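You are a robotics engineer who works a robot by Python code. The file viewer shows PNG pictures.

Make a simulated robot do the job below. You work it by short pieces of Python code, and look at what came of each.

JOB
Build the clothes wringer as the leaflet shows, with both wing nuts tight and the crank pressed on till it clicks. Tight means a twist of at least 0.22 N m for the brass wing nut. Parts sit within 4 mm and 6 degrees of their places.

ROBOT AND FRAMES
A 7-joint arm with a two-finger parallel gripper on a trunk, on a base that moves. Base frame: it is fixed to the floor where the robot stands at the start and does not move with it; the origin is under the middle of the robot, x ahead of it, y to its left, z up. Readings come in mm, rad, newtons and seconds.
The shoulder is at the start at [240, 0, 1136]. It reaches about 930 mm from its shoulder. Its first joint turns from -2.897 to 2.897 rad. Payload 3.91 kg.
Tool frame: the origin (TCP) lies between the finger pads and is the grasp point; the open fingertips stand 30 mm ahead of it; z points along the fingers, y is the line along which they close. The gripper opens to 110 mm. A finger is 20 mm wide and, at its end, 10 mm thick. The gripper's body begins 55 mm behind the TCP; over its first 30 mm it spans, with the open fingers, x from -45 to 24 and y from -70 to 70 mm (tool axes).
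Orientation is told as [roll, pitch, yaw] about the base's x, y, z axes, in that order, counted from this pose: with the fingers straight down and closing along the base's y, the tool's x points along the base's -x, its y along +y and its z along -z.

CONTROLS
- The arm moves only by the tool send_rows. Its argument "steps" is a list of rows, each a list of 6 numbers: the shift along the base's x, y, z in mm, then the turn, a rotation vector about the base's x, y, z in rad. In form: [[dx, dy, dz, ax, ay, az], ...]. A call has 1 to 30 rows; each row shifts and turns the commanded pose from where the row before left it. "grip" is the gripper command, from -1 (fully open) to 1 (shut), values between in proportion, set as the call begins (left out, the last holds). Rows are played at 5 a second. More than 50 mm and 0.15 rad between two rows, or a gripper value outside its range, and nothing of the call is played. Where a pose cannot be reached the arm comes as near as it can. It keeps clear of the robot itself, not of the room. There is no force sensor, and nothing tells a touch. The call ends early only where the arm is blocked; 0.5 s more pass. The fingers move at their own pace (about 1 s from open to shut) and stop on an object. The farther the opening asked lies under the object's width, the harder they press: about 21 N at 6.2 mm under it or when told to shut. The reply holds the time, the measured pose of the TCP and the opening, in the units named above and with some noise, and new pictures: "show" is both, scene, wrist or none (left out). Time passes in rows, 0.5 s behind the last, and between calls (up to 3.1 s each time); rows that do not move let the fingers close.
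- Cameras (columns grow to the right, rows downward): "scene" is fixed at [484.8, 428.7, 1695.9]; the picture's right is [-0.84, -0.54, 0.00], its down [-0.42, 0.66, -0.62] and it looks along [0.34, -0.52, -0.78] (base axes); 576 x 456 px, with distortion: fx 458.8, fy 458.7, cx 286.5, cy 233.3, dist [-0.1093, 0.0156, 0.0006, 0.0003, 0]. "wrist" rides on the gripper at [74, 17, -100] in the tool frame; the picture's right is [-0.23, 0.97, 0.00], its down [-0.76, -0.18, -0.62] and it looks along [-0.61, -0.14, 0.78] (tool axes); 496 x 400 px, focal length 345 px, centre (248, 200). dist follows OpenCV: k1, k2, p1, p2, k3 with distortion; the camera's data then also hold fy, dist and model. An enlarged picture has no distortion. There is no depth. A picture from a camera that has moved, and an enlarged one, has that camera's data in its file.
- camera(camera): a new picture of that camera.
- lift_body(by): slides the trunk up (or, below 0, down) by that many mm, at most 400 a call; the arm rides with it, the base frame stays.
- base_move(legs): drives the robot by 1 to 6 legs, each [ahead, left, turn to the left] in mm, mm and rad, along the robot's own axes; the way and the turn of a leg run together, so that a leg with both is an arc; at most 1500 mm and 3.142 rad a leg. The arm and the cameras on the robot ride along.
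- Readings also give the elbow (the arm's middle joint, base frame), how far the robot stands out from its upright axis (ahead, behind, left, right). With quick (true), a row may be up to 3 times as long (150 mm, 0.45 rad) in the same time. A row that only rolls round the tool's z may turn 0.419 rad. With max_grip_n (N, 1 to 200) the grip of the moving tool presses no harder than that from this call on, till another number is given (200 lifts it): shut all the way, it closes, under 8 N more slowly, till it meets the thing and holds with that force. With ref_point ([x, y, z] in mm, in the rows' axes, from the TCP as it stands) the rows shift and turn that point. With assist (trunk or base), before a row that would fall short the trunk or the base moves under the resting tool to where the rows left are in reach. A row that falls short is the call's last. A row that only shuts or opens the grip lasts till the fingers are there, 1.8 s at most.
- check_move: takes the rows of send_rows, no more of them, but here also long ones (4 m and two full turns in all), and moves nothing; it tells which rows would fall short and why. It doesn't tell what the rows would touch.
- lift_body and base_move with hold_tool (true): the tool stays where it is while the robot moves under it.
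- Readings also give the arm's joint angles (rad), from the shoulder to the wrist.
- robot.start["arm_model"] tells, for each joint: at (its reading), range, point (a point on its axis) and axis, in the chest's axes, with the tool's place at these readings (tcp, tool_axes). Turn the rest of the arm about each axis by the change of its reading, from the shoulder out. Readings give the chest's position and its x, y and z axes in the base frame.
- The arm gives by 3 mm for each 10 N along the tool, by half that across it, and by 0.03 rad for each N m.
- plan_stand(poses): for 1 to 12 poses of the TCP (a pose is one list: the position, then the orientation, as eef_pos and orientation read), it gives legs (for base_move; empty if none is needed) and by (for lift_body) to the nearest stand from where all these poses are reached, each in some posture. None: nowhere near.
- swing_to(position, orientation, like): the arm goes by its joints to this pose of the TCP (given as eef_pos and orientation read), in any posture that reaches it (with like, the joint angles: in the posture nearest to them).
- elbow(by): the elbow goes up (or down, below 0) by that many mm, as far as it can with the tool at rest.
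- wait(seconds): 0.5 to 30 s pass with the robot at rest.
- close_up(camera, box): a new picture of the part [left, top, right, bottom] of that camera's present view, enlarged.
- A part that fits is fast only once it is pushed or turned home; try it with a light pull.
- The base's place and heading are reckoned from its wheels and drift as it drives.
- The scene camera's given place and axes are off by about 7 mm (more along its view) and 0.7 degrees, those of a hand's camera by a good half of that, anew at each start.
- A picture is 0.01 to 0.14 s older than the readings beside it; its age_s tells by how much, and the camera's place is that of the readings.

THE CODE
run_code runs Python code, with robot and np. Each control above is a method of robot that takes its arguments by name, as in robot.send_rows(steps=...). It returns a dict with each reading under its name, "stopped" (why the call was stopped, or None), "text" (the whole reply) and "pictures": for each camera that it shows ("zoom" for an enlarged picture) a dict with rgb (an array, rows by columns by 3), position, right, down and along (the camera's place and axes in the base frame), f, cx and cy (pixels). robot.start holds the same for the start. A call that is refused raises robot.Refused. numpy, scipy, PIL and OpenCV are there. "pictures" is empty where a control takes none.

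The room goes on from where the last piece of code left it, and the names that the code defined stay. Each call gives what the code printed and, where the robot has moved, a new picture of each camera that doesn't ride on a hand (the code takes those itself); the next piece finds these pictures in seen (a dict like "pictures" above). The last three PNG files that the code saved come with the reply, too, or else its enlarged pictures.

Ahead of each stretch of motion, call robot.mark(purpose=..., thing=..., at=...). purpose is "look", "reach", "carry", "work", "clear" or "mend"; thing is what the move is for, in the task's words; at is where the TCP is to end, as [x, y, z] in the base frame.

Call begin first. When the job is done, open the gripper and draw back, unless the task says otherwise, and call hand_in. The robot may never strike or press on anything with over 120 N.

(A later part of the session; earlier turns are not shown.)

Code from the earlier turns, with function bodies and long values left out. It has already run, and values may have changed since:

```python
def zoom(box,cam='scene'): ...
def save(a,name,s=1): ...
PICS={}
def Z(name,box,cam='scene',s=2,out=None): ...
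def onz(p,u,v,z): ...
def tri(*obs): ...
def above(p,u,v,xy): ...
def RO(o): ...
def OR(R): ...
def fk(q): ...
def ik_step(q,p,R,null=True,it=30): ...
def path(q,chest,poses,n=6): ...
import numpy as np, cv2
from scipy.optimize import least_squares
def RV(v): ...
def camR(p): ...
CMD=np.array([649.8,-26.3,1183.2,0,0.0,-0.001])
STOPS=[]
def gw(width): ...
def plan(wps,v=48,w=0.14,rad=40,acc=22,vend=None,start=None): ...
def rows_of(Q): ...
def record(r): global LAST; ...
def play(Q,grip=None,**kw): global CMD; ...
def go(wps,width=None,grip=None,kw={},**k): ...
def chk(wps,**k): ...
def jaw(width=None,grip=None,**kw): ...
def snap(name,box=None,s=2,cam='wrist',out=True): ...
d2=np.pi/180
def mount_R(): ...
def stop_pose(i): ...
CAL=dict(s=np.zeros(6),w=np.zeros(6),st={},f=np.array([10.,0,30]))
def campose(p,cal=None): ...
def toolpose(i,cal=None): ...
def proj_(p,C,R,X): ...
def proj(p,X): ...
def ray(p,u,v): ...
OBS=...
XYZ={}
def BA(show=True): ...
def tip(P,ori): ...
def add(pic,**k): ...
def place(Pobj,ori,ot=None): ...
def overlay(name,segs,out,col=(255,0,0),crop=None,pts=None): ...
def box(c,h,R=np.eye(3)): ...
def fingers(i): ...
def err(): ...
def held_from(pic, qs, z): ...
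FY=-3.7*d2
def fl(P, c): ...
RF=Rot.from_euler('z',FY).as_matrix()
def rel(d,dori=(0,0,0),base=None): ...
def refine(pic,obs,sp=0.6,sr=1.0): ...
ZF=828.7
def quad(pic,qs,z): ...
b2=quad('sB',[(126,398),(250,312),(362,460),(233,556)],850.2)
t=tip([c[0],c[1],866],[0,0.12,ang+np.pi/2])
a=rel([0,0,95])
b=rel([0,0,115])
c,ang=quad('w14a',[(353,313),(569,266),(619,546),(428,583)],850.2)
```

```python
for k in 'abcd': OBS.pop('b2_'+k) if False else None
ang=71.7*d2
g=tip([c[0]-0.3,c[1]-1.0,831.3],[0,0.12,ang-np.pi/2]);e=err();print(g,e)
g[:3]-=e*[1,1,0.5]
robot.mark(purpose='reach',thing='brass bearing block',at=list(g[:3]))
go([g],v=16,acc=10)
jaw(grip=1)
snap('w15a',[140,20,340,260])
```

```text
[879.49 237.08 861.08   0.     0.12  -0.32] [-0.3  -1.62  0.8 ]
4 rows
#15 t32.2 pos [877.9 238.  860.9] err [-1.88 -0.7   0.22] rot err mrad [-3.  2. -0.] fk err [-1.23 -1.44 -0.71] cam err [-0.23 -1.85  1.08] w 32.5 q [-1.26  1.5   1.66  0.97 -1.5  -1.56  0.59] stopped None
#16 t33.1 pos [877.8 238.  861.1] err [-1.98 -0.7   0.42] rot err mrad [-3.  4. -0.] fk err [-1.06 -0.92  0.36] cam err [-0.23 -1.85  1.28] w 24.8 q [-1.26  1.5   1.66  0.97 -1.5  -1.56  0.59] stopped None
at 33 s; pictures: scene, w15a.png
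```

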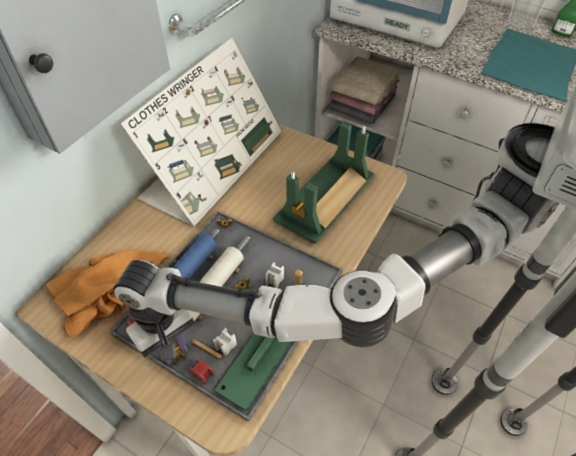

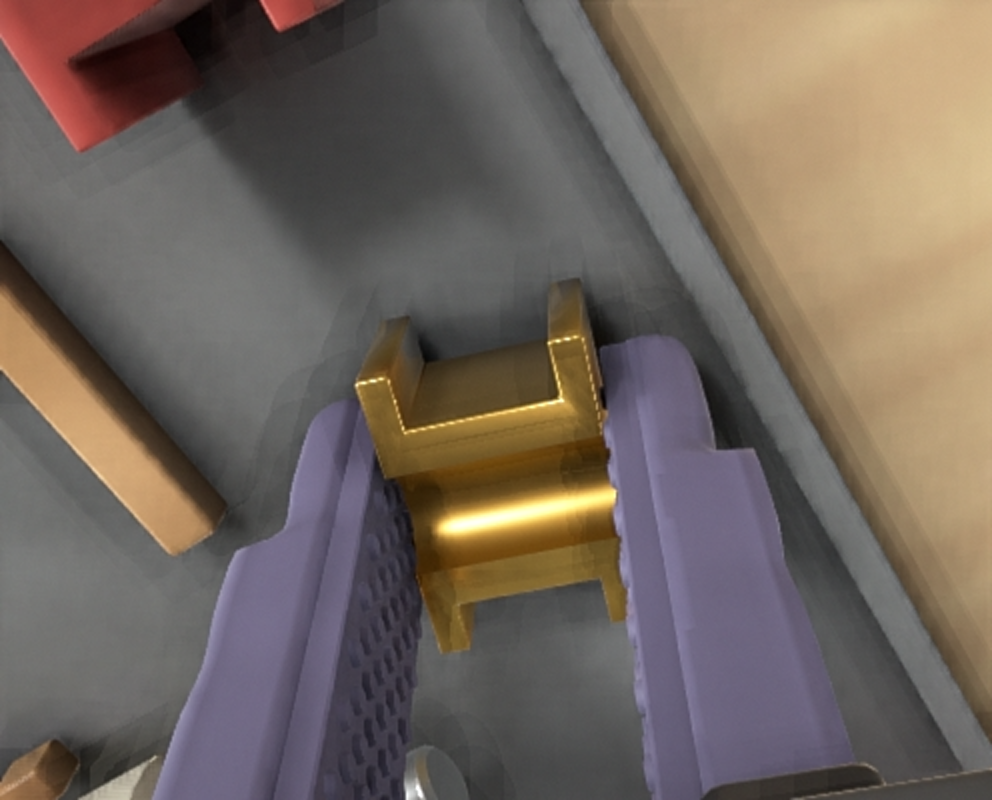

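```python
OT=held_from('w15a',[(355,385),(586,336),(444,654)],850.2);print(OT)
cR=np.array([828.3,-422,969.3])
oriR=[0,0.12,FY]
t=place([cR[0],cR[1],969.3+21.4+8],oriR,OT);print(t)
t[:3]-=[0,-1.6,0]
robot.mark(purpose='carry',thing='brass bearing block',at=list(t[:3]))
a=CMD.copy();a[2]+=25
b=CMD.copy();b[2]=945;b[1]-=15
go([a,b,np.r_[855,-60,1042,oriR],np.r_[t[:2],1042,oriR],t],rad=[10,50,100,28],v=[14,35,46,46,15],acc=13)
snap('w17a',[150,40,340,260]);snap('w17')
```

```text
[[ 19.62 -12.47  13.6 ]
 [ 19.55  12.59  13.54]
 [-15.58 -12.19   9.27]] 25.05945959404453 35.467655683113776
[ 1.98  0.2  11.4 ]
[ 831.62 -422.41 1009.78    0.      0.12   -0.06]
21 rows
#17 t37.8 pos [ 829.3 -422.8 1009.7] err [-2.32 -1.99 -0.08] rot err mrad [ 1. -2.  0.] fk err [-0.45 -1.7   0.96] cam err [ 0.66 -1.22  1.68] w 25.2 q [-0.55  1.83  1.55  1.9  -1.93 -1.54 -1.27] stopped None
at 38 s; pictures: scene, w17a.png, w17.png
```

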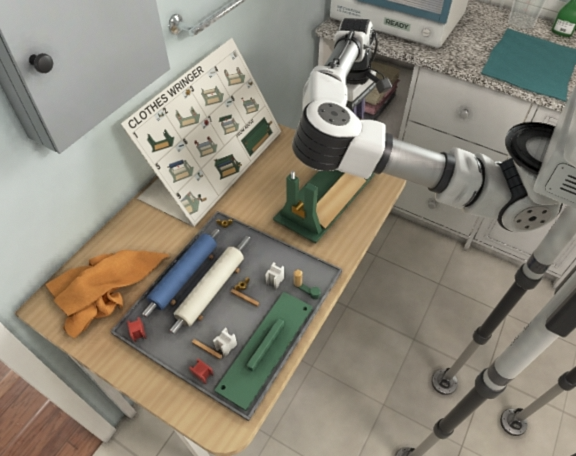

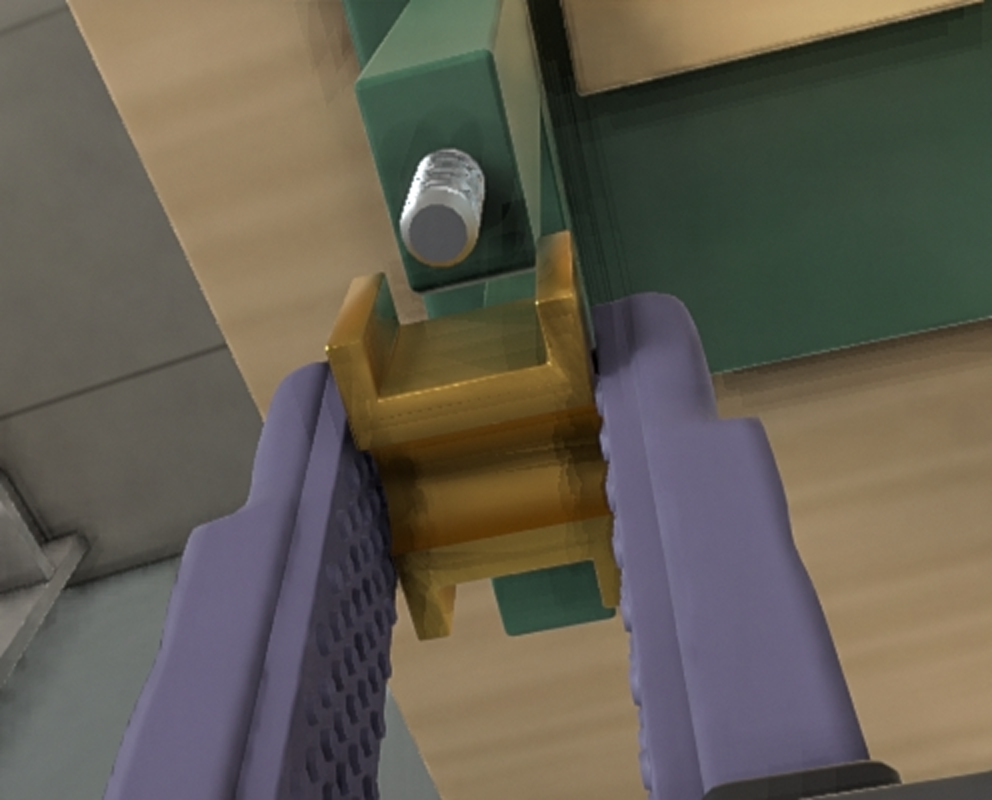

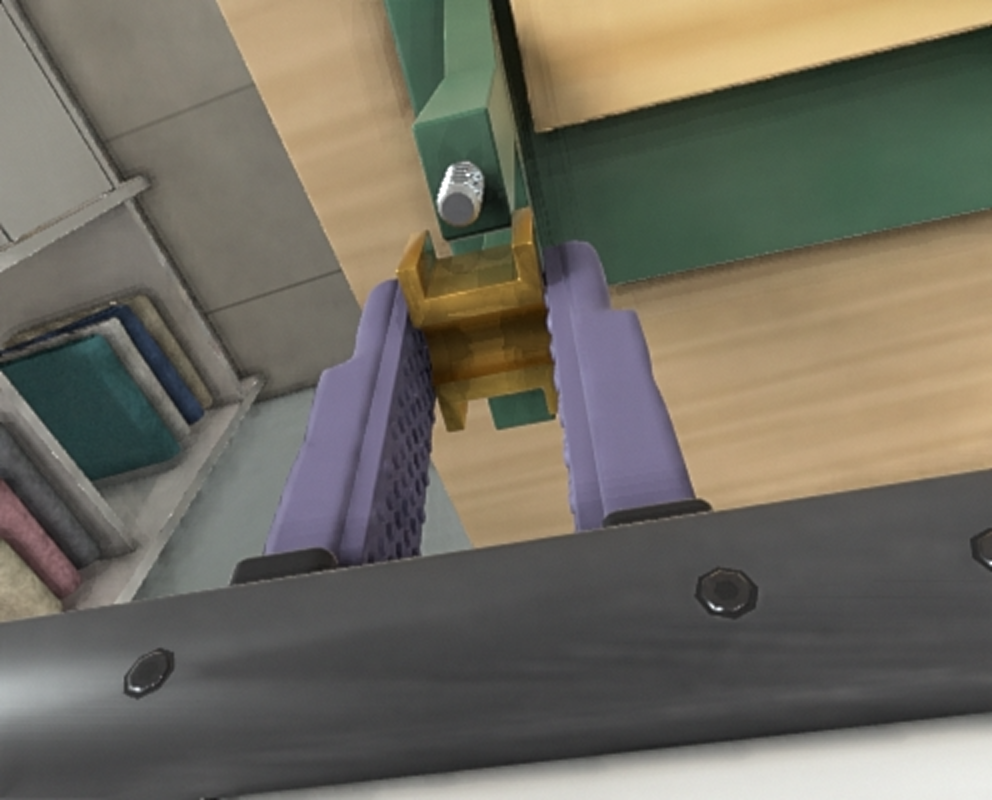

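```python
add('w17a',RF_fo=(356,83),RF_fi=(492,49),RF_ro=(414,294),RR_ro=(508,637),RR_ri=(617,617),studR=(438,232))
add('s_fr2',RF_fo=(762,227),RF_fi=(725,263),RF_ro=(662,182),RR_ro=(455,92),RR_ri=(417,128),studR=(703,145))
add('w17a',boardR=(579,98));add('s_fr2',boardR=(540,626))
BA(False)
for n in ['LR_ro','LR_ri','LF_fo','LF_fi','studL','RF_fo','RF_fi','RF_ro','RR_ro','RR_ri','studR']: print(n,XYZ[n])
print(CAL['st'][17])
pp=np.array([onz('w17a',*q,969.3) for q in [(356,83),(492,49),(508,637),(617,617),(414,294)]]);cR=pp[:4].mean(0);print(cR,'\n',fl(pp,cR))
P,R=toolpose(17);top=P+R@OT;print(top,fl(top,cR),OR(R))
print(fl([onz('w17a',*q,top[2]-21.4) for q in [(400,325),(537,297),(383,272),(536,236)]],cR))
print(fl([onz('w17a',*q,top[2]) for q in [(325,349),(576,293),(420,640),(378,399),(547,364),(440,588),(594,558)]],cR))
```

```text
big w0 hub [-0.69  3.92]
  big w1b LR_fo [-1.7  -5.89]
  big w1b LR_fi [-3.39 -4.31]
  big s_fr2 boardR [-4.08 -0.89]
  finger w2c [ 0.85 -0.05]
  finger w2c [0.12 0.31]
  finger w1 [ 0.73 -0.55]
  finger w1 [ 1.85 -0.78]
cost 59.41720863034085 305
scene [ 0.26  5.48  3.54 -3.01  1.77  8.64] +- [1.87 2.13 2.4  2.28 2.09 0.97]
wrist [-1.93  0.5   3.43  5.3   4.86  2.32] +- [0.44 0.26 1.35 1.39 1.06 1.36] f [10.16  0.7  29.19]
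LR_ro [ 881.73 -187.46  968.56]
LR_ri [ 880.93 -202.91  968.72]
LF_fo [ 806.91 -182.63  968.54]
LF_fi [ 805.81 -198.03  968.44]
studL [ 868.84 -194.32  988.97]
RF_fo [ 790.76 -427.83  968.21]
RF_fi [ 791.62 -412.28  969.08]
RF_ro [ 815.12 -429.37  968.7 ]
RR_ro [ 866.02 -432.79  968.74]
RR_ri [ 866.83 -417.21  969.07]
studR [ 803.88 -421.13  988.5 ]
[-0.08 -0.09  0.08 -0.08  0.29 -0.  ]
[ 828.6  -422.44  969.3 ] 
 [[-37.56  -7.63   0.  ]
 [-37.63   7.74   0.  ]
 [ 37.63  -7.82   0.  ]
 [ 37.55   7.71   0.  ]
 [-13.12  -7.68   0.  ]]
[ 827.23 -422.19  999.44] [-1.38  0.16 30.14] [ 0.    0.12 -0.06]
[[-12.66  -8.7    8.74]
 [-12.48   7.26   8.74]
 [-19.03  -8.89   8.74]
 [-19.24   8.62   8.74]]
[[-19.04 -12.42  30.14]
 [-19.23  12.53  30.14]
 [ 16.09 -12.3   30.14]
 [-12.87  -8.83  30.14]
 [-12.85   8.36  30.14]
 [  9.93  -8.39  30.14]
 [  9.76   8.67  30.14]]
at 38 s; pictures: none, as the robot has not moved
```

```python
cL=(XYZ['LR_ro']+XYZ['LR_ri']+XYZ['LF_fo']+XYZ['LF_fi'])/4;cR=(XYZ['RF_fo']+XYZ['RF_fi']+XYZ['RR_ro']+XYZ['RR_ri'])/4
d=cL-cR;print(cL,cR,np.linalg.norm(d),np.degrees(np.arctan2(-d[0],d[1])))
ZT=968.7
go([rel([1.45,0.1,-6.5])],v=6,acc=5)
snap('w18a',[200,70,310,170])
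overlay('w18a',box(cR+RF@[-25,0,-20],[12.5,7.8,20],RF),'w18a.png')
```

```text
[ 843.85 -192.76  968.57] [ 828.81 -422.53  968.77] 230.25832522023038 -3.744488222543082
2 rows
#18 t38.6 pos [ 831.3 -421.6 1002.1] err [-1.77 -0.79 -1.18] rot err mrad [ 1. -2.  0.] fk err [-0.63 -0.71  1.33] cam err [-0.6  -0.73  1.18] w 25.2 q [-0.55  1.82  1.56  1.9  -1.92 -1.54 -1.27] stopped None
at 39 s; pictures: scene, w18a.png
```

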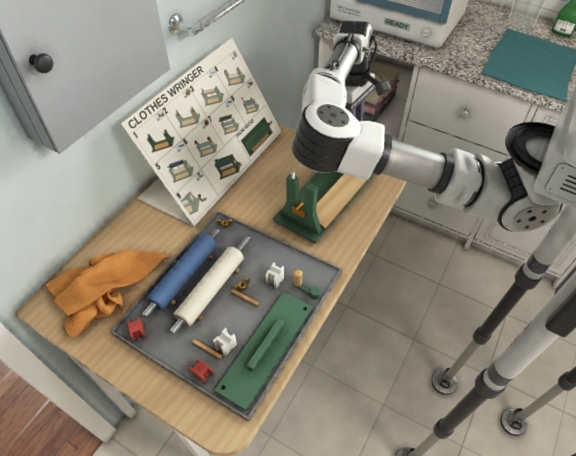

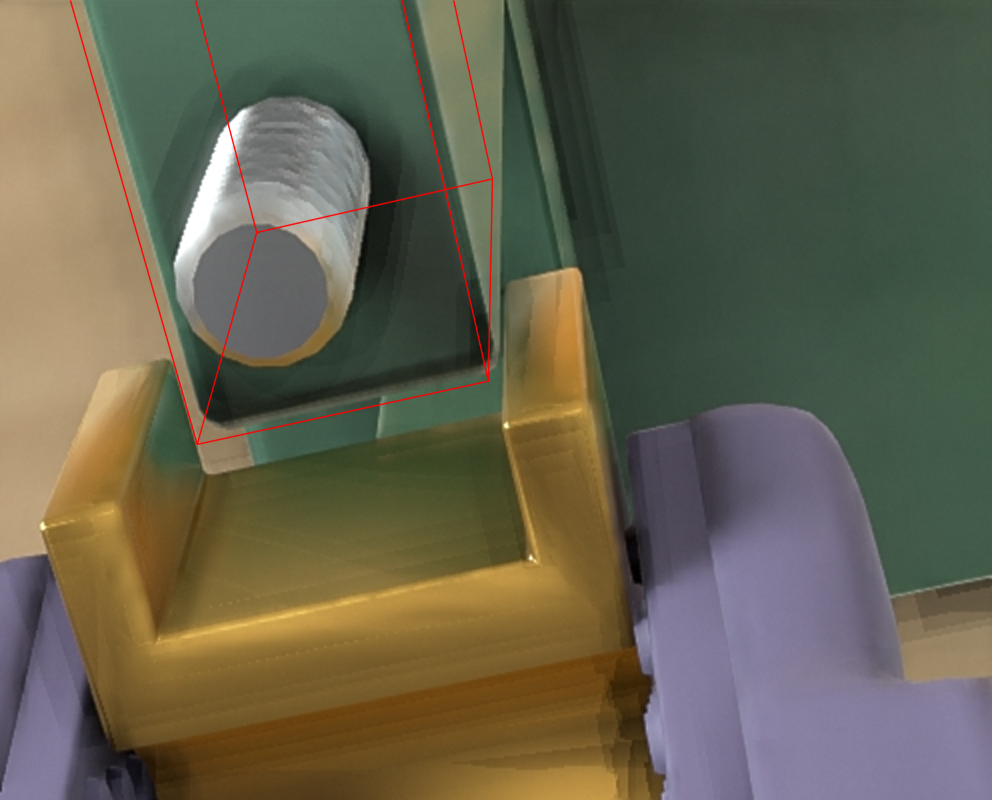

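```python
refine('w18a',[('studR',(260,288)),('RF_ro',(205,433))])
P,R=toolpose(18);print(fl(P+R@OT,cR))
t1=rel([0,-0.4,-1.5]);t2=rel([0,-0.3,-12]);t3=rel([0,0,-35])
robot.mark(purpose='carry',thing='brass bearing block',at=[831.6,-422.6,922])
go([t1,t2,t3],v=[5,7,14],acc=6,rad=1)
snap('w19a',[150,40,340,260])
overlay('w19a',box(cR+RF@[-25,0,-20],[12.5,7.8,20],RF),'w19a.png')
```

```text
refine [ 0.01 -0.67 -0.28  0.29  0.35  0.07] res [-1.72  3.31  1.7  -3.96]
[-0.18  0.72 23.21]
5 rows
#19 t40.0 pos [ 831.7 -422.   966.4] err [-1.37 -1.19 -1.88] rot err mrad [ 1. -2.  0.] fk err [-2.7  -1.38 -0.35] cam err [-1.1  -0.63  0.78] w 25.2 q [-0.54  1.78  1.62  1.91 -1.87 -1.49 -1.28] stopped None
at 40 s; pictures: scene, w19a.png
```

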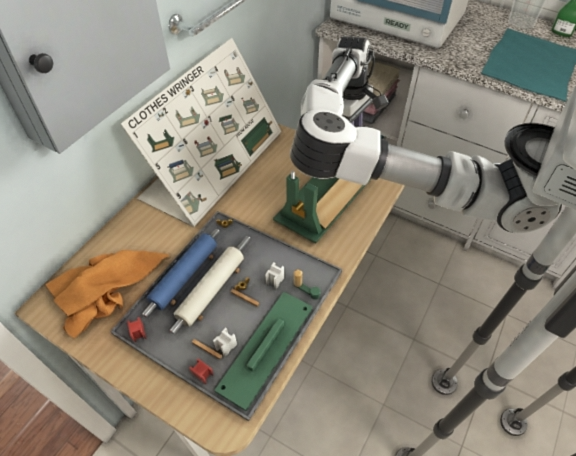

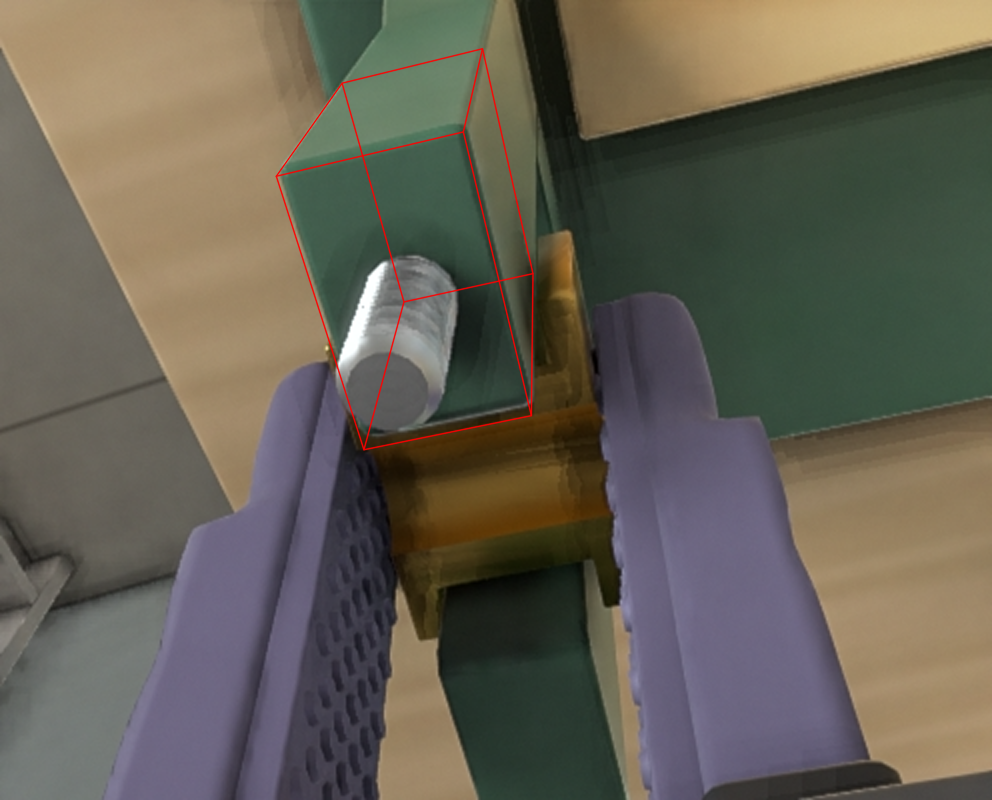

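```python
go([rel([0.5,-0.2,-45])],v=16,acc=8)
robot.mark(purpose='clear',thing='brass bearing block',at=list(CMD[:3]))
jaw(37)
snap('w21a',[150,40,340,260]);snap('sW',[160,225,265,340],cam='scene');snap('sBl',[130,215,235,325],cam='scene')
```

```text
5 rows
#20 t41.4 pos [ 831.5 -423.   923.3] err [-2.05 -1.96  0.02] rot err mrad [-3.  1. -0.] fk err [-1.49 -1.49  1.02] cam err [-0.68 -0.69  1.58] w 25.2 q [-0.53  1.72  1.7   1.91 -1.79 -1.43 -1.28] stopped None
#21 t42.4 pos [ 834.2 -423.3  923.3] err [ 0.65 -2.26  0.02] rot err mrad [-3.  1. -0.] fk err [-0.11 -1.8   0.5 ] cam err [ 1.92 -1.09  0.48] w 36.9 q [-0.53  1.72  1.7   1.9  -1.79 -1.43 -1.28] stopped None
at 42 s; pictures: scene, w21a.png, sW.png, sBl.png
```

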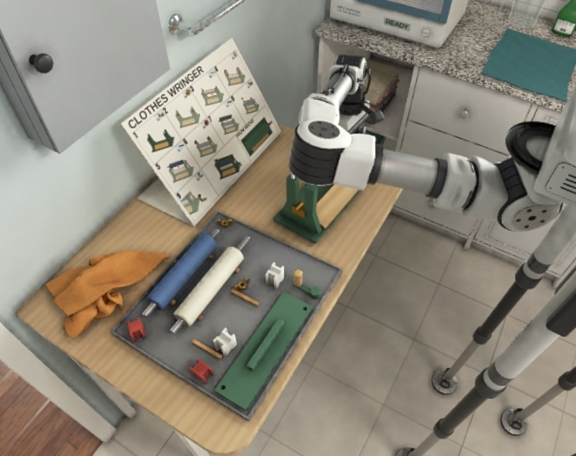

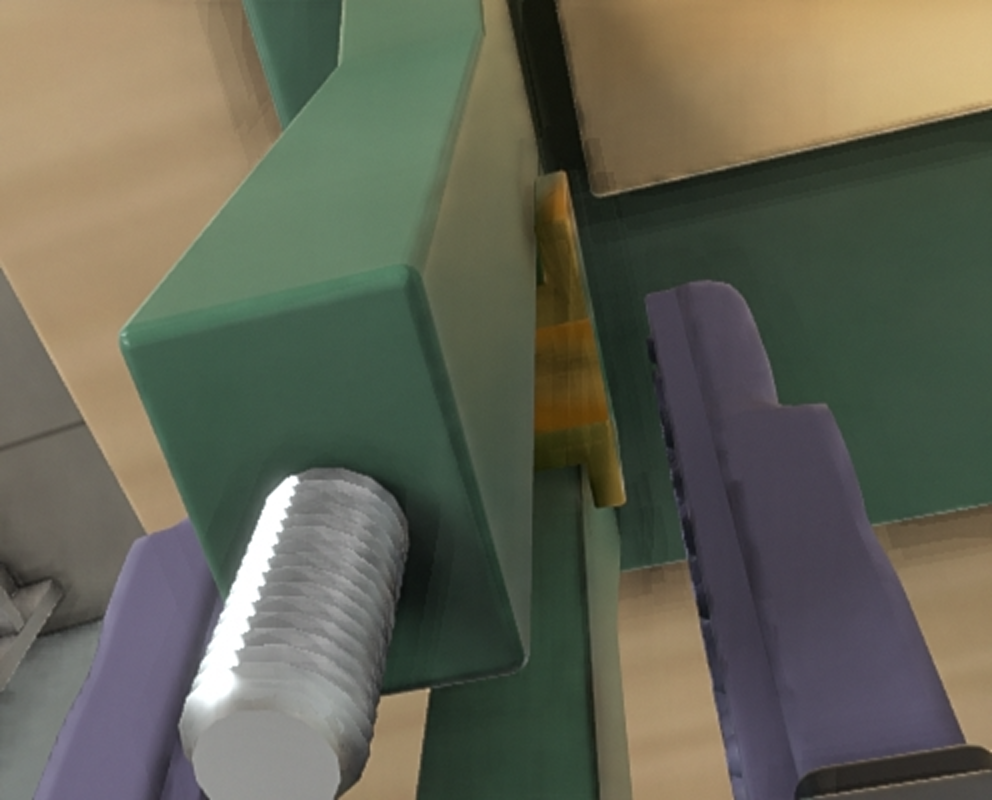

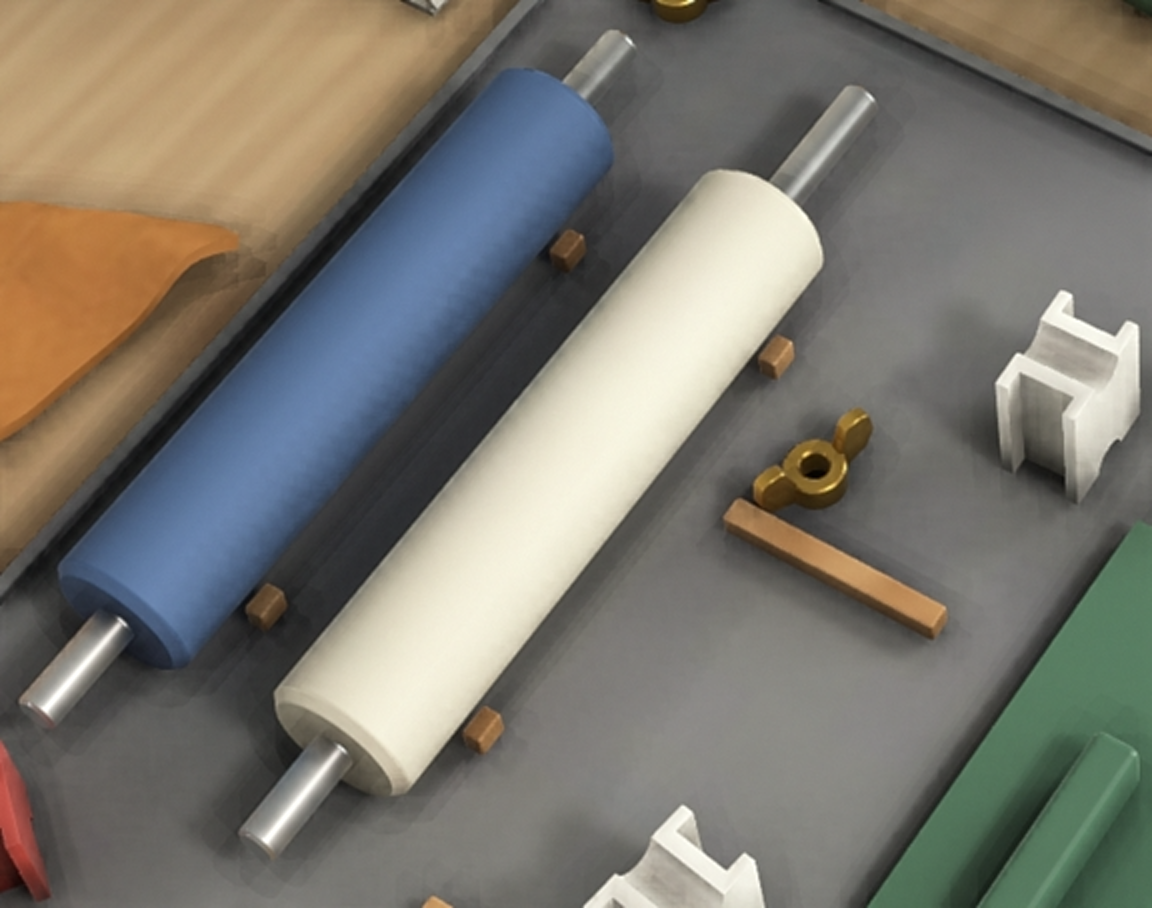

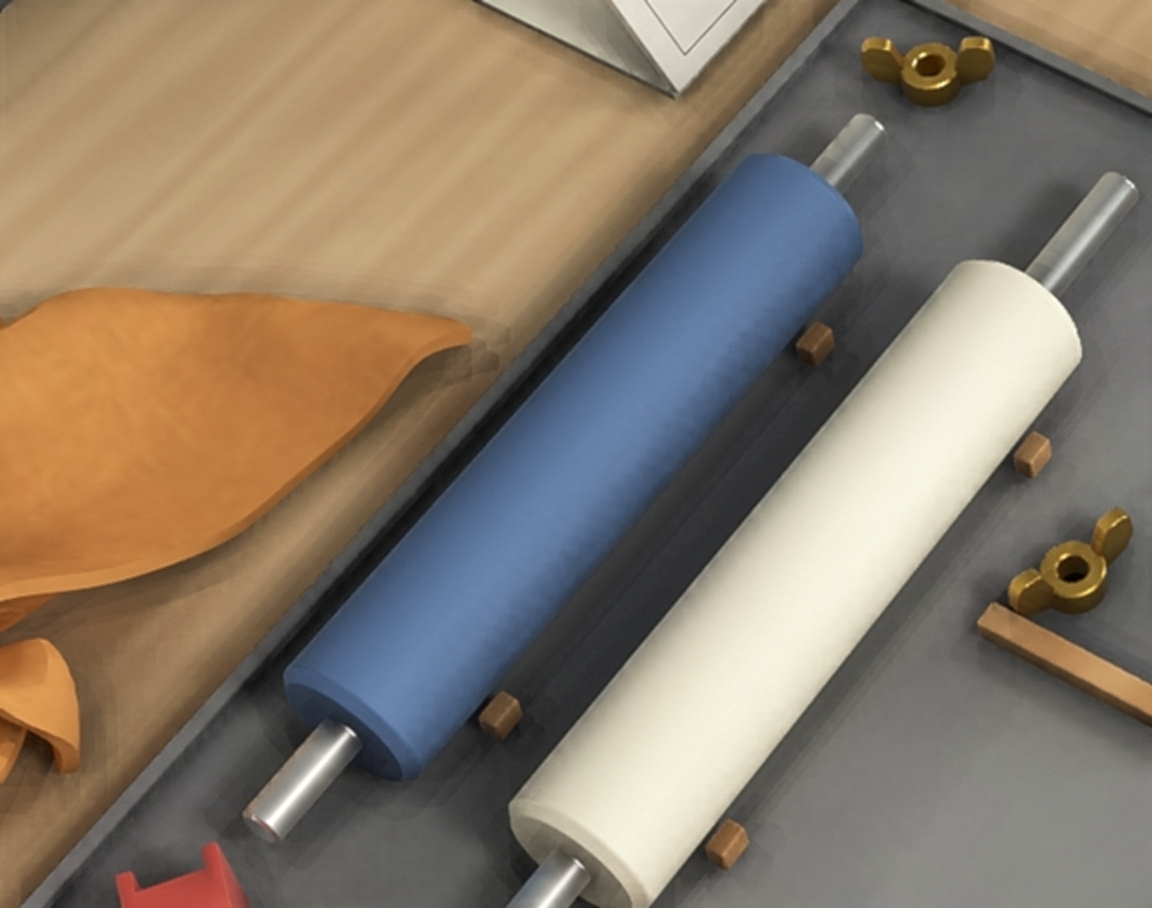

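```python
def circ(c,a,r,n=48):
    a=np.array(a,float)/np.linalg.norm(a);u=np.cross(a,[0,0,1.]) if abs(a[2])<.9 else np.cross(a,[1.,0,0]);u/=np.linalg.norm(u);v=np.cross(a,u)
    th=np.linspace(0,2*np.pi,n+1);return np.array(c)+r*(np.outer(np.cos(th),u)+np.outer(np.sin(th),v))
def cyl(pic,A,B,r):
    A=np.array(A,float);B=np.array(B,float);a=(B-A)/np.linalg.norm(B-A);C=campose(PICS[pic])[0]
    w=C-A;w-=a*(w@a);D=np.linalg.norm(w);w/=D;n=np.cross(a,w);cs=r/D;sn=np.sqrt(1-cs*cs)
    return [circ(A,a,r),circ(B,a,r)]+[[A+r*(w*cs+s*n*sn),B+r*(w*cs+s*n*sn)] for s in (-1,1)]
def fitroll(obs):
    def res(x):
        A=np.array([x[0],70,ZF+x[2]]);a=np.array([-np.sin(x[1]),np.cos(x[1]),0]);o=[]
        for ob in obs:
            C,d=ray(*ob);n=np.cross(a,d);n/=np.linalg.norm(n);o.append(abs((C-A)@n)-x[2])
        return o
    C=np.mean([onz(*ob,849) for ob in obs],0)
    s=least_squares(res,[C[0],0.03,20]);print(s.x,s.x[1]/d2,s.fun);x=s.x
    return np.array([x[0],70,ZF+x[2]]),np.array([-np.sin(x[1]),np.cos(x[1]),0]),x[2]
def along_axis(ob,A,a):
    C,d=ray(*ob);M=np.array([a,-d]).T;t=np.linalg.lstsq(M,C-A,rcond=None)[0];return t[0]
Aw,aw,rw=fitroll([('sD',730,375),('sD',1030,3),('sD',925,517),('sD',1150,236),('sC',335,510),('sC',10,905),('sC',520,650),('sC',320,905)])
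Ab,ab,rb=fitroll([('sD',410,185),('sD',570,2),('sD',600,330),('sD',878,2),('sBl',735,166),('sBl',858,256)])
print([along_axis(o,Aw,aw) for o in [('sD',688,614),('sD',805,474),('sC',581,388)]],[along_axis(o,Ab,ab) for o in [('sD',361,421),('sD',481,287),('sC',213,302)]])
```

```text
[910.49   0.03  21.98] 1.7597479140965882 [-0.6   0.6  -0.48  0.    0.19 -0.19  0.17  0.31]
[985.94   0.03  21.72] 1.9065967829157056 [-0.13  0.24  0.02  0.05 -0.11 -0.07]
[np.float64(140.05474969620718), np.float64(108.31106765018906), np.float64(-143.1545572116139)] [np.float64(142.52673928989358), np.float64(110.62375880255716), np.float64(-122.14984191084528)]
at 42 s; pictures: none, as the robot has not moved
```

```python
sg=cyl('sW',Aw+aw*108.3,Aw+aw*(108.3-200),22)+cyl('sW',Aw+aw*140,Aw-aw*143,6)+cyl('sW',Ab+ab*110.4,Ab+ab*(110.4-200),22)+cyl('sW',Ab+ab*142.5,Ab-ab*122,6)
overlay('sW',sg,'a.png')
```

```text
at 42 s; pictures: a.png
```

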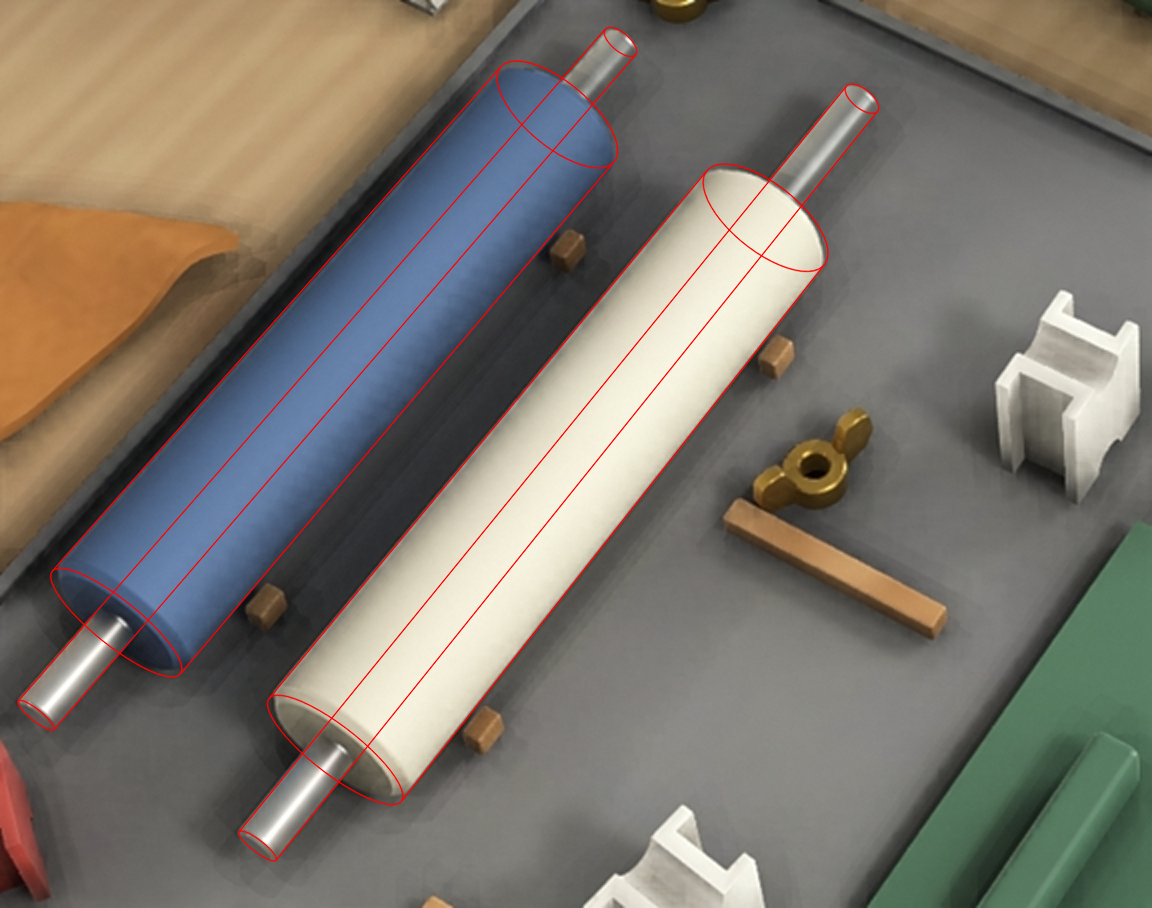

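```python
print('bar',[onz('sE',*q,835) for q in [(374,372),(397,341),(712,510),(692,540)]],'nut',onz('sE',512,291,838.5),onz('sE',430,315,848),onz('sE',578,210,848),'chock',onz('sE',455,112,835),onz('sE',18,678,835),XYZ['boardR'])
cW=Aw+aw*8.3;print(cW)
yw=np.arctan2(-aw[0],aw[1])-np.pi/2
t=np.r_[cW[0],cW[1]+1.5,916,0,0,yw]
robot.mark(purpose='reach',thing='white roller',at=list(t[:3]))
a=rel([0,0,95]);b=rel([0,0,118]);b[1]+=60;b[5]-=0.15;b[4]=0.08
go([a,b,np.r_[880,-120,1040,0,0,-1.1],np.r_[t[:2],975,t[3:]],t],rad=[15,40,80,45],v=[40,48,48,48,35],width=56)
snap('w22');snap('s22',[160,225,265,340],cam='scene')
```

```text
bar [array([869.61,  60.13, 835.  ]), array([869.98,  52.5 , 835.  ]), array([800.32,  50.88, 835.  ]), array([799.9,  57.9, 835. ])] nut [856.73  33.94 838.5 ] [862.36  50.54 848.  ] [852.54  17.48 848.  ] chock [890.92   5.47 835.  ] [885.57 144.47 835.  ] [ 820.04 -407.16  856.28]
[910.24  78.3  850.68]
18 rows
#22 t46.3 pos [908.4  78.7 915. ] err [-1.84 -1.1  -1.  ] rot err mrad [ 5. -1.  3.] fk err [-2.53 -1.52  0.33] cam err [-3.25 -2.28  0.6 ] w 56.2 q [-1.32  1.5   1.54  1.5  -1.5  -1.6   1.36] stopped None
at 46 s; pictures: scene, w22.png, s22.png
```

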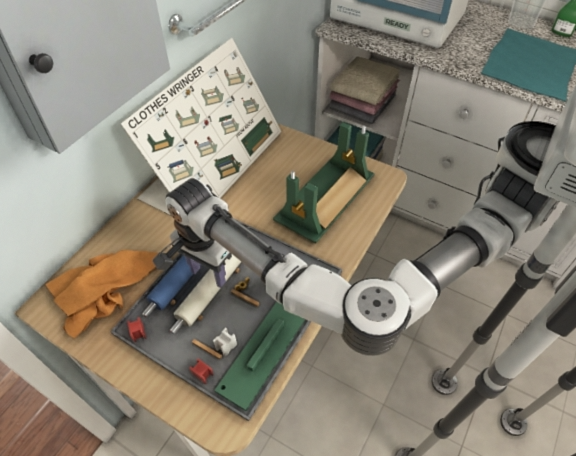

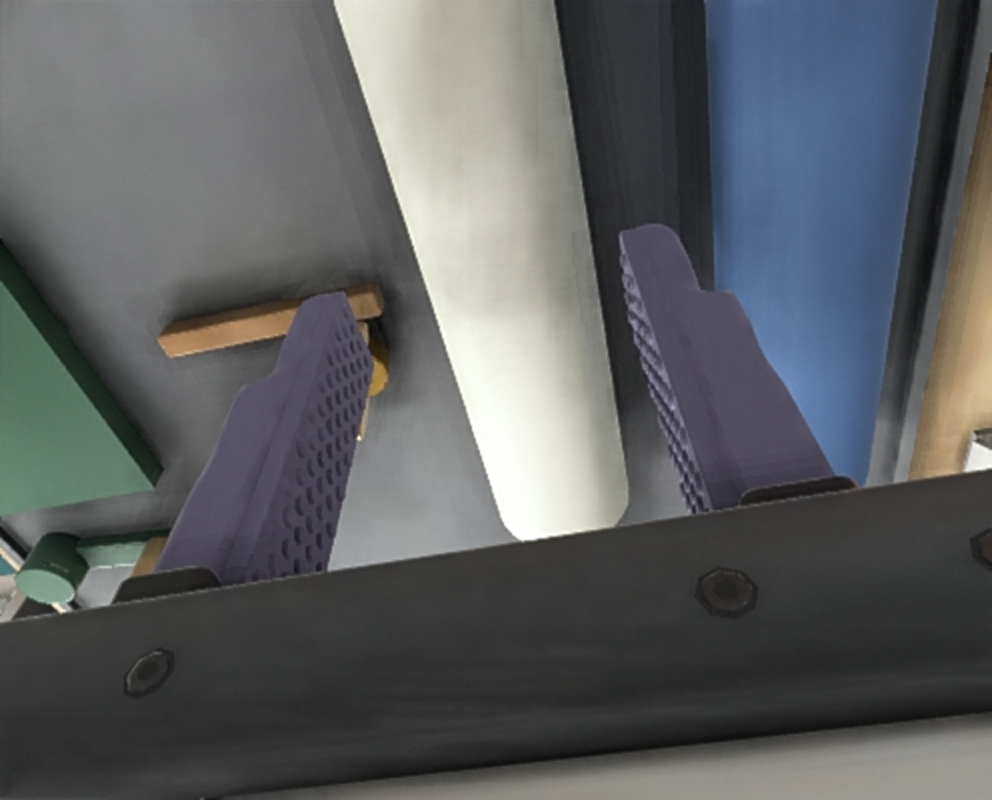

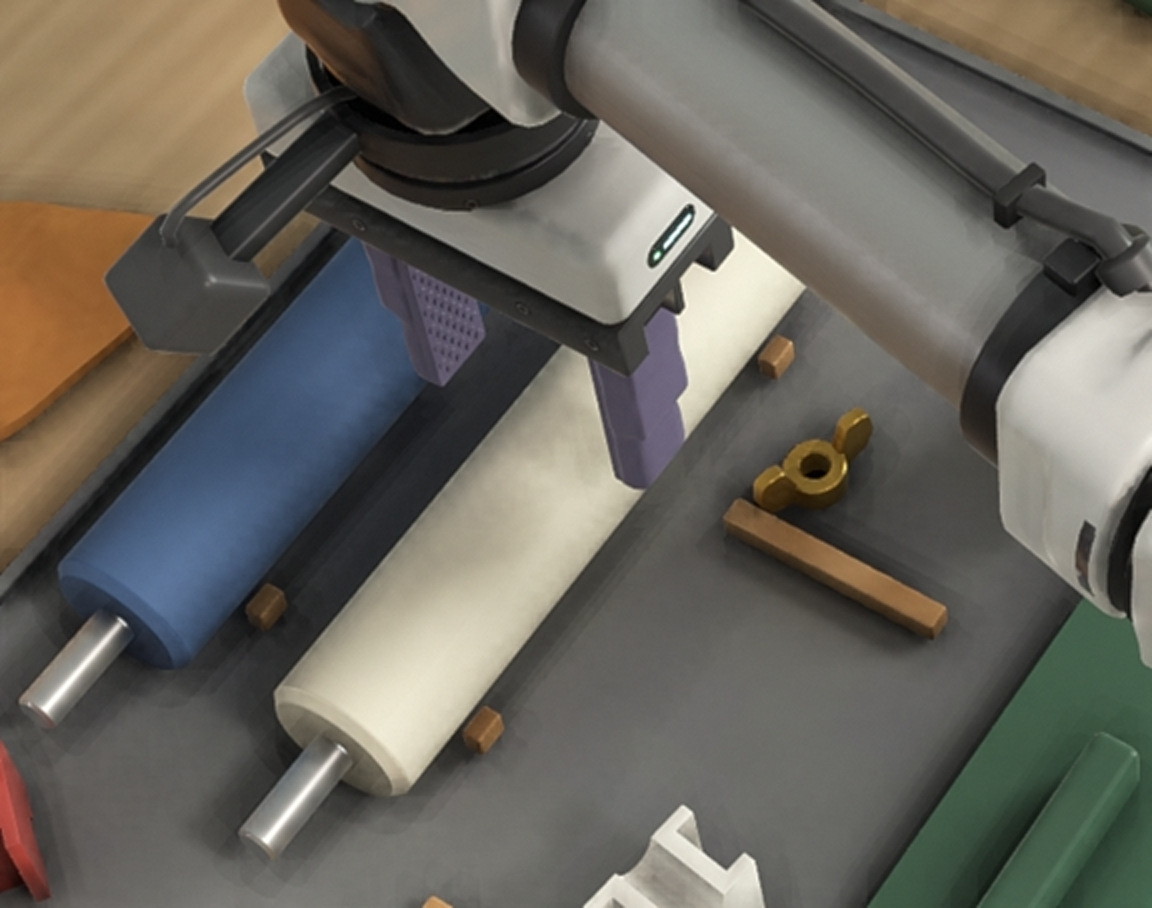

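```python
snap('w22a',[60,120,340,290])
overlay('w22a',cyl('w22a',cW+aw*50,cW-aw*100,22)[1:]+[[XYZ['pc1'],XYZ['pc2']]],'a.png')
overlay('s22',fingers(22),'b.png')
fitroll([('w22',334,2),('w22',497,512),('w22',553,2),('w22',627,480),('sD',730,375),('sD',1030,3),('sD',925,517),('sD',1150,236),('sC',335,510),('sC',10,905),('sC',520,650),('sC',320,905)])
fitroll([('w22',334,2),('w22',497,512),('w22',553,2),('w22',627,480)])
```

```text
[910.46   0.03  21.95] 1.6442952167456857 [-0.49  0.44 -0.17 -0.03 -0.72  0.64 -0.31  0.06  0.41 -0.15 -0.    0.26]
[910.46   0.03  21.9 ] 1.4817712836358587 [-0.25  0.25 -0.27  0.27]
at 46 s; pictures: w22a.png, a.png, b.png
```

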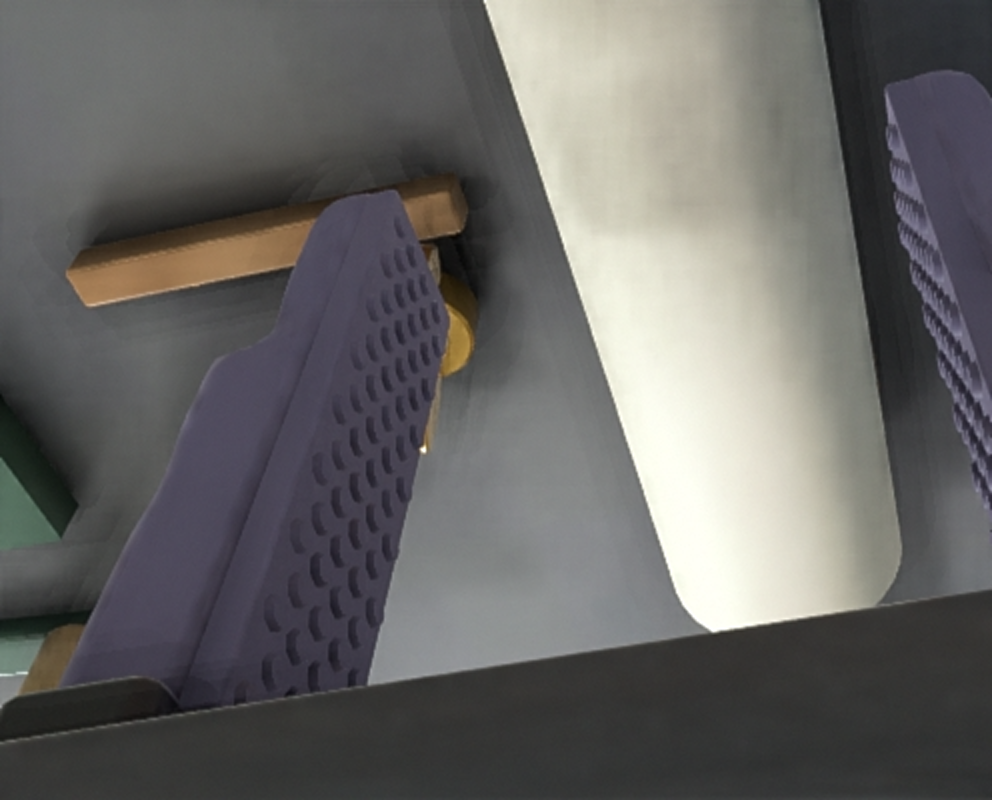

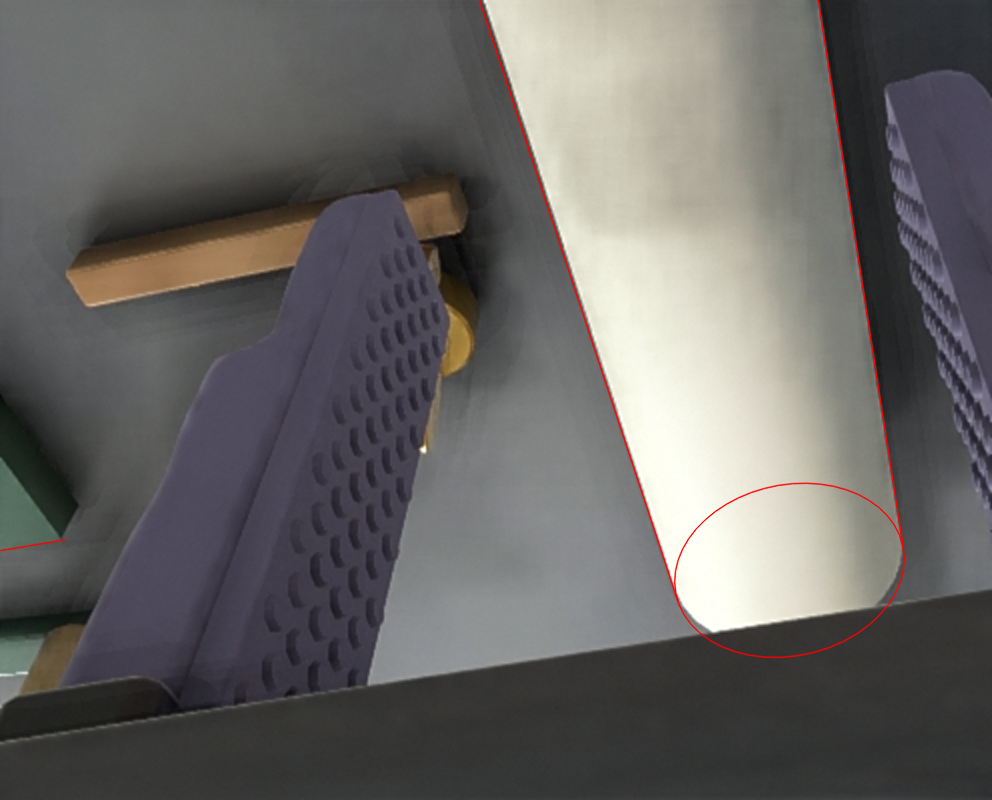

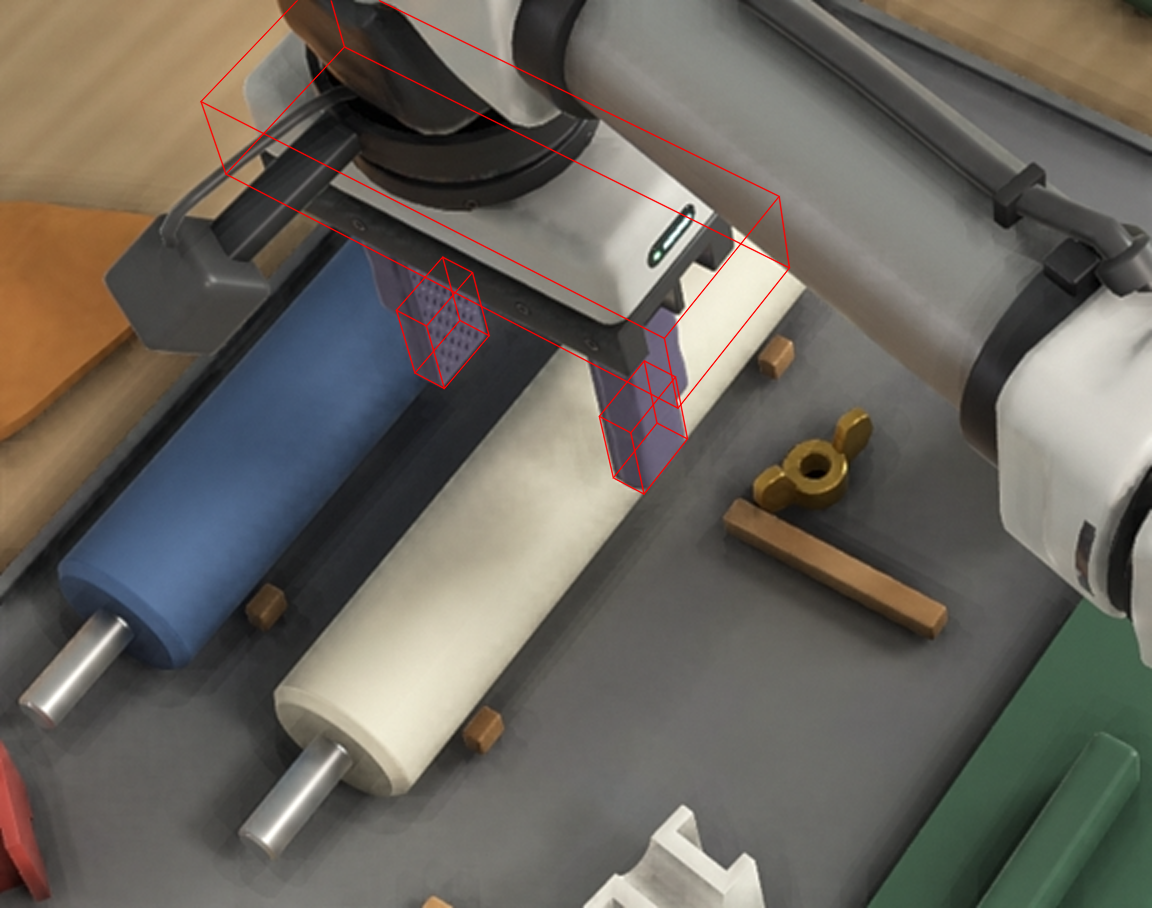

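```python
g=np.r_[910.3,76.3,861.8,0,0,1.65*d2-np.pi/2];e=err();print(e);g[:3]-=e*[1,1,0.5]
robot.mark(purpose='reach',thing='white roller',at=list(g[:3]))
go([g],v=22,acc=12)
jaw(grip=1)
P,R=toolpose(len(STOPS)-1);WT=R.T@(cW-P);WA=R.T@aw;print(WT,WA)
t=CMD.copy();t[2]+=35
robot.mark(purpose='carry',thing='white roller',at=list(t[:3]))
go([t],v=15,acc=8)
snap('s25',[150,200,275,340],cam='scene')
P,R=toolpose(len(STOPS)-1);c=P+R@WT;a=R@WA
overlay('s25',cyl('s25',c+a*100,c-a*100,22)+cyl('s25',c+a*131.7,c-a*151.4,6),'s25.png')
```

```text
[-2.3  -1.41 -0.35]
5 rows
#23 t47.7 pos [911.6  77.1 862.2] err [-1.   -0.61  0.23] rot err mrad [ 1.  0. -2.] fk err [-0.5   0.42  0.7 ] cam err [ 1.14 -1.66  1.53] w 56.2 q [-1.31  1.44  1.6   1.47 -1.44 -1.53  1.38] stopped None
#24 t49.0 pos [911.2  76.2 862.9] err [-1.4  -1.51  0.93] rot err mrad [ 2.  3. -1.] fk err [-2.27  0.27  0.11] cam err [ 0.24 -1.16  1.53] w 43.4 q [-1.31  1.44  1.6   1.47 -1.45 -1.53  1.38] stopped None
[ 1.5  -0.91 12.15] [ 1. -0.  0.]
4 rows
#25 t50.6 pos [911.8  77.6 896.9] err [-0.8  -0.11 -0.07] rot err mrad [ 2.  1. -1.] fk err [-0.97 -0.57  0.27] cam err [-0.36 -1.56  1.43] w 43.4 q [-1.31  1.48  1.55  1.48 -1.48 -1.58  1.37] stopped None
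at 51 s; pictures: scene, s25.png
```

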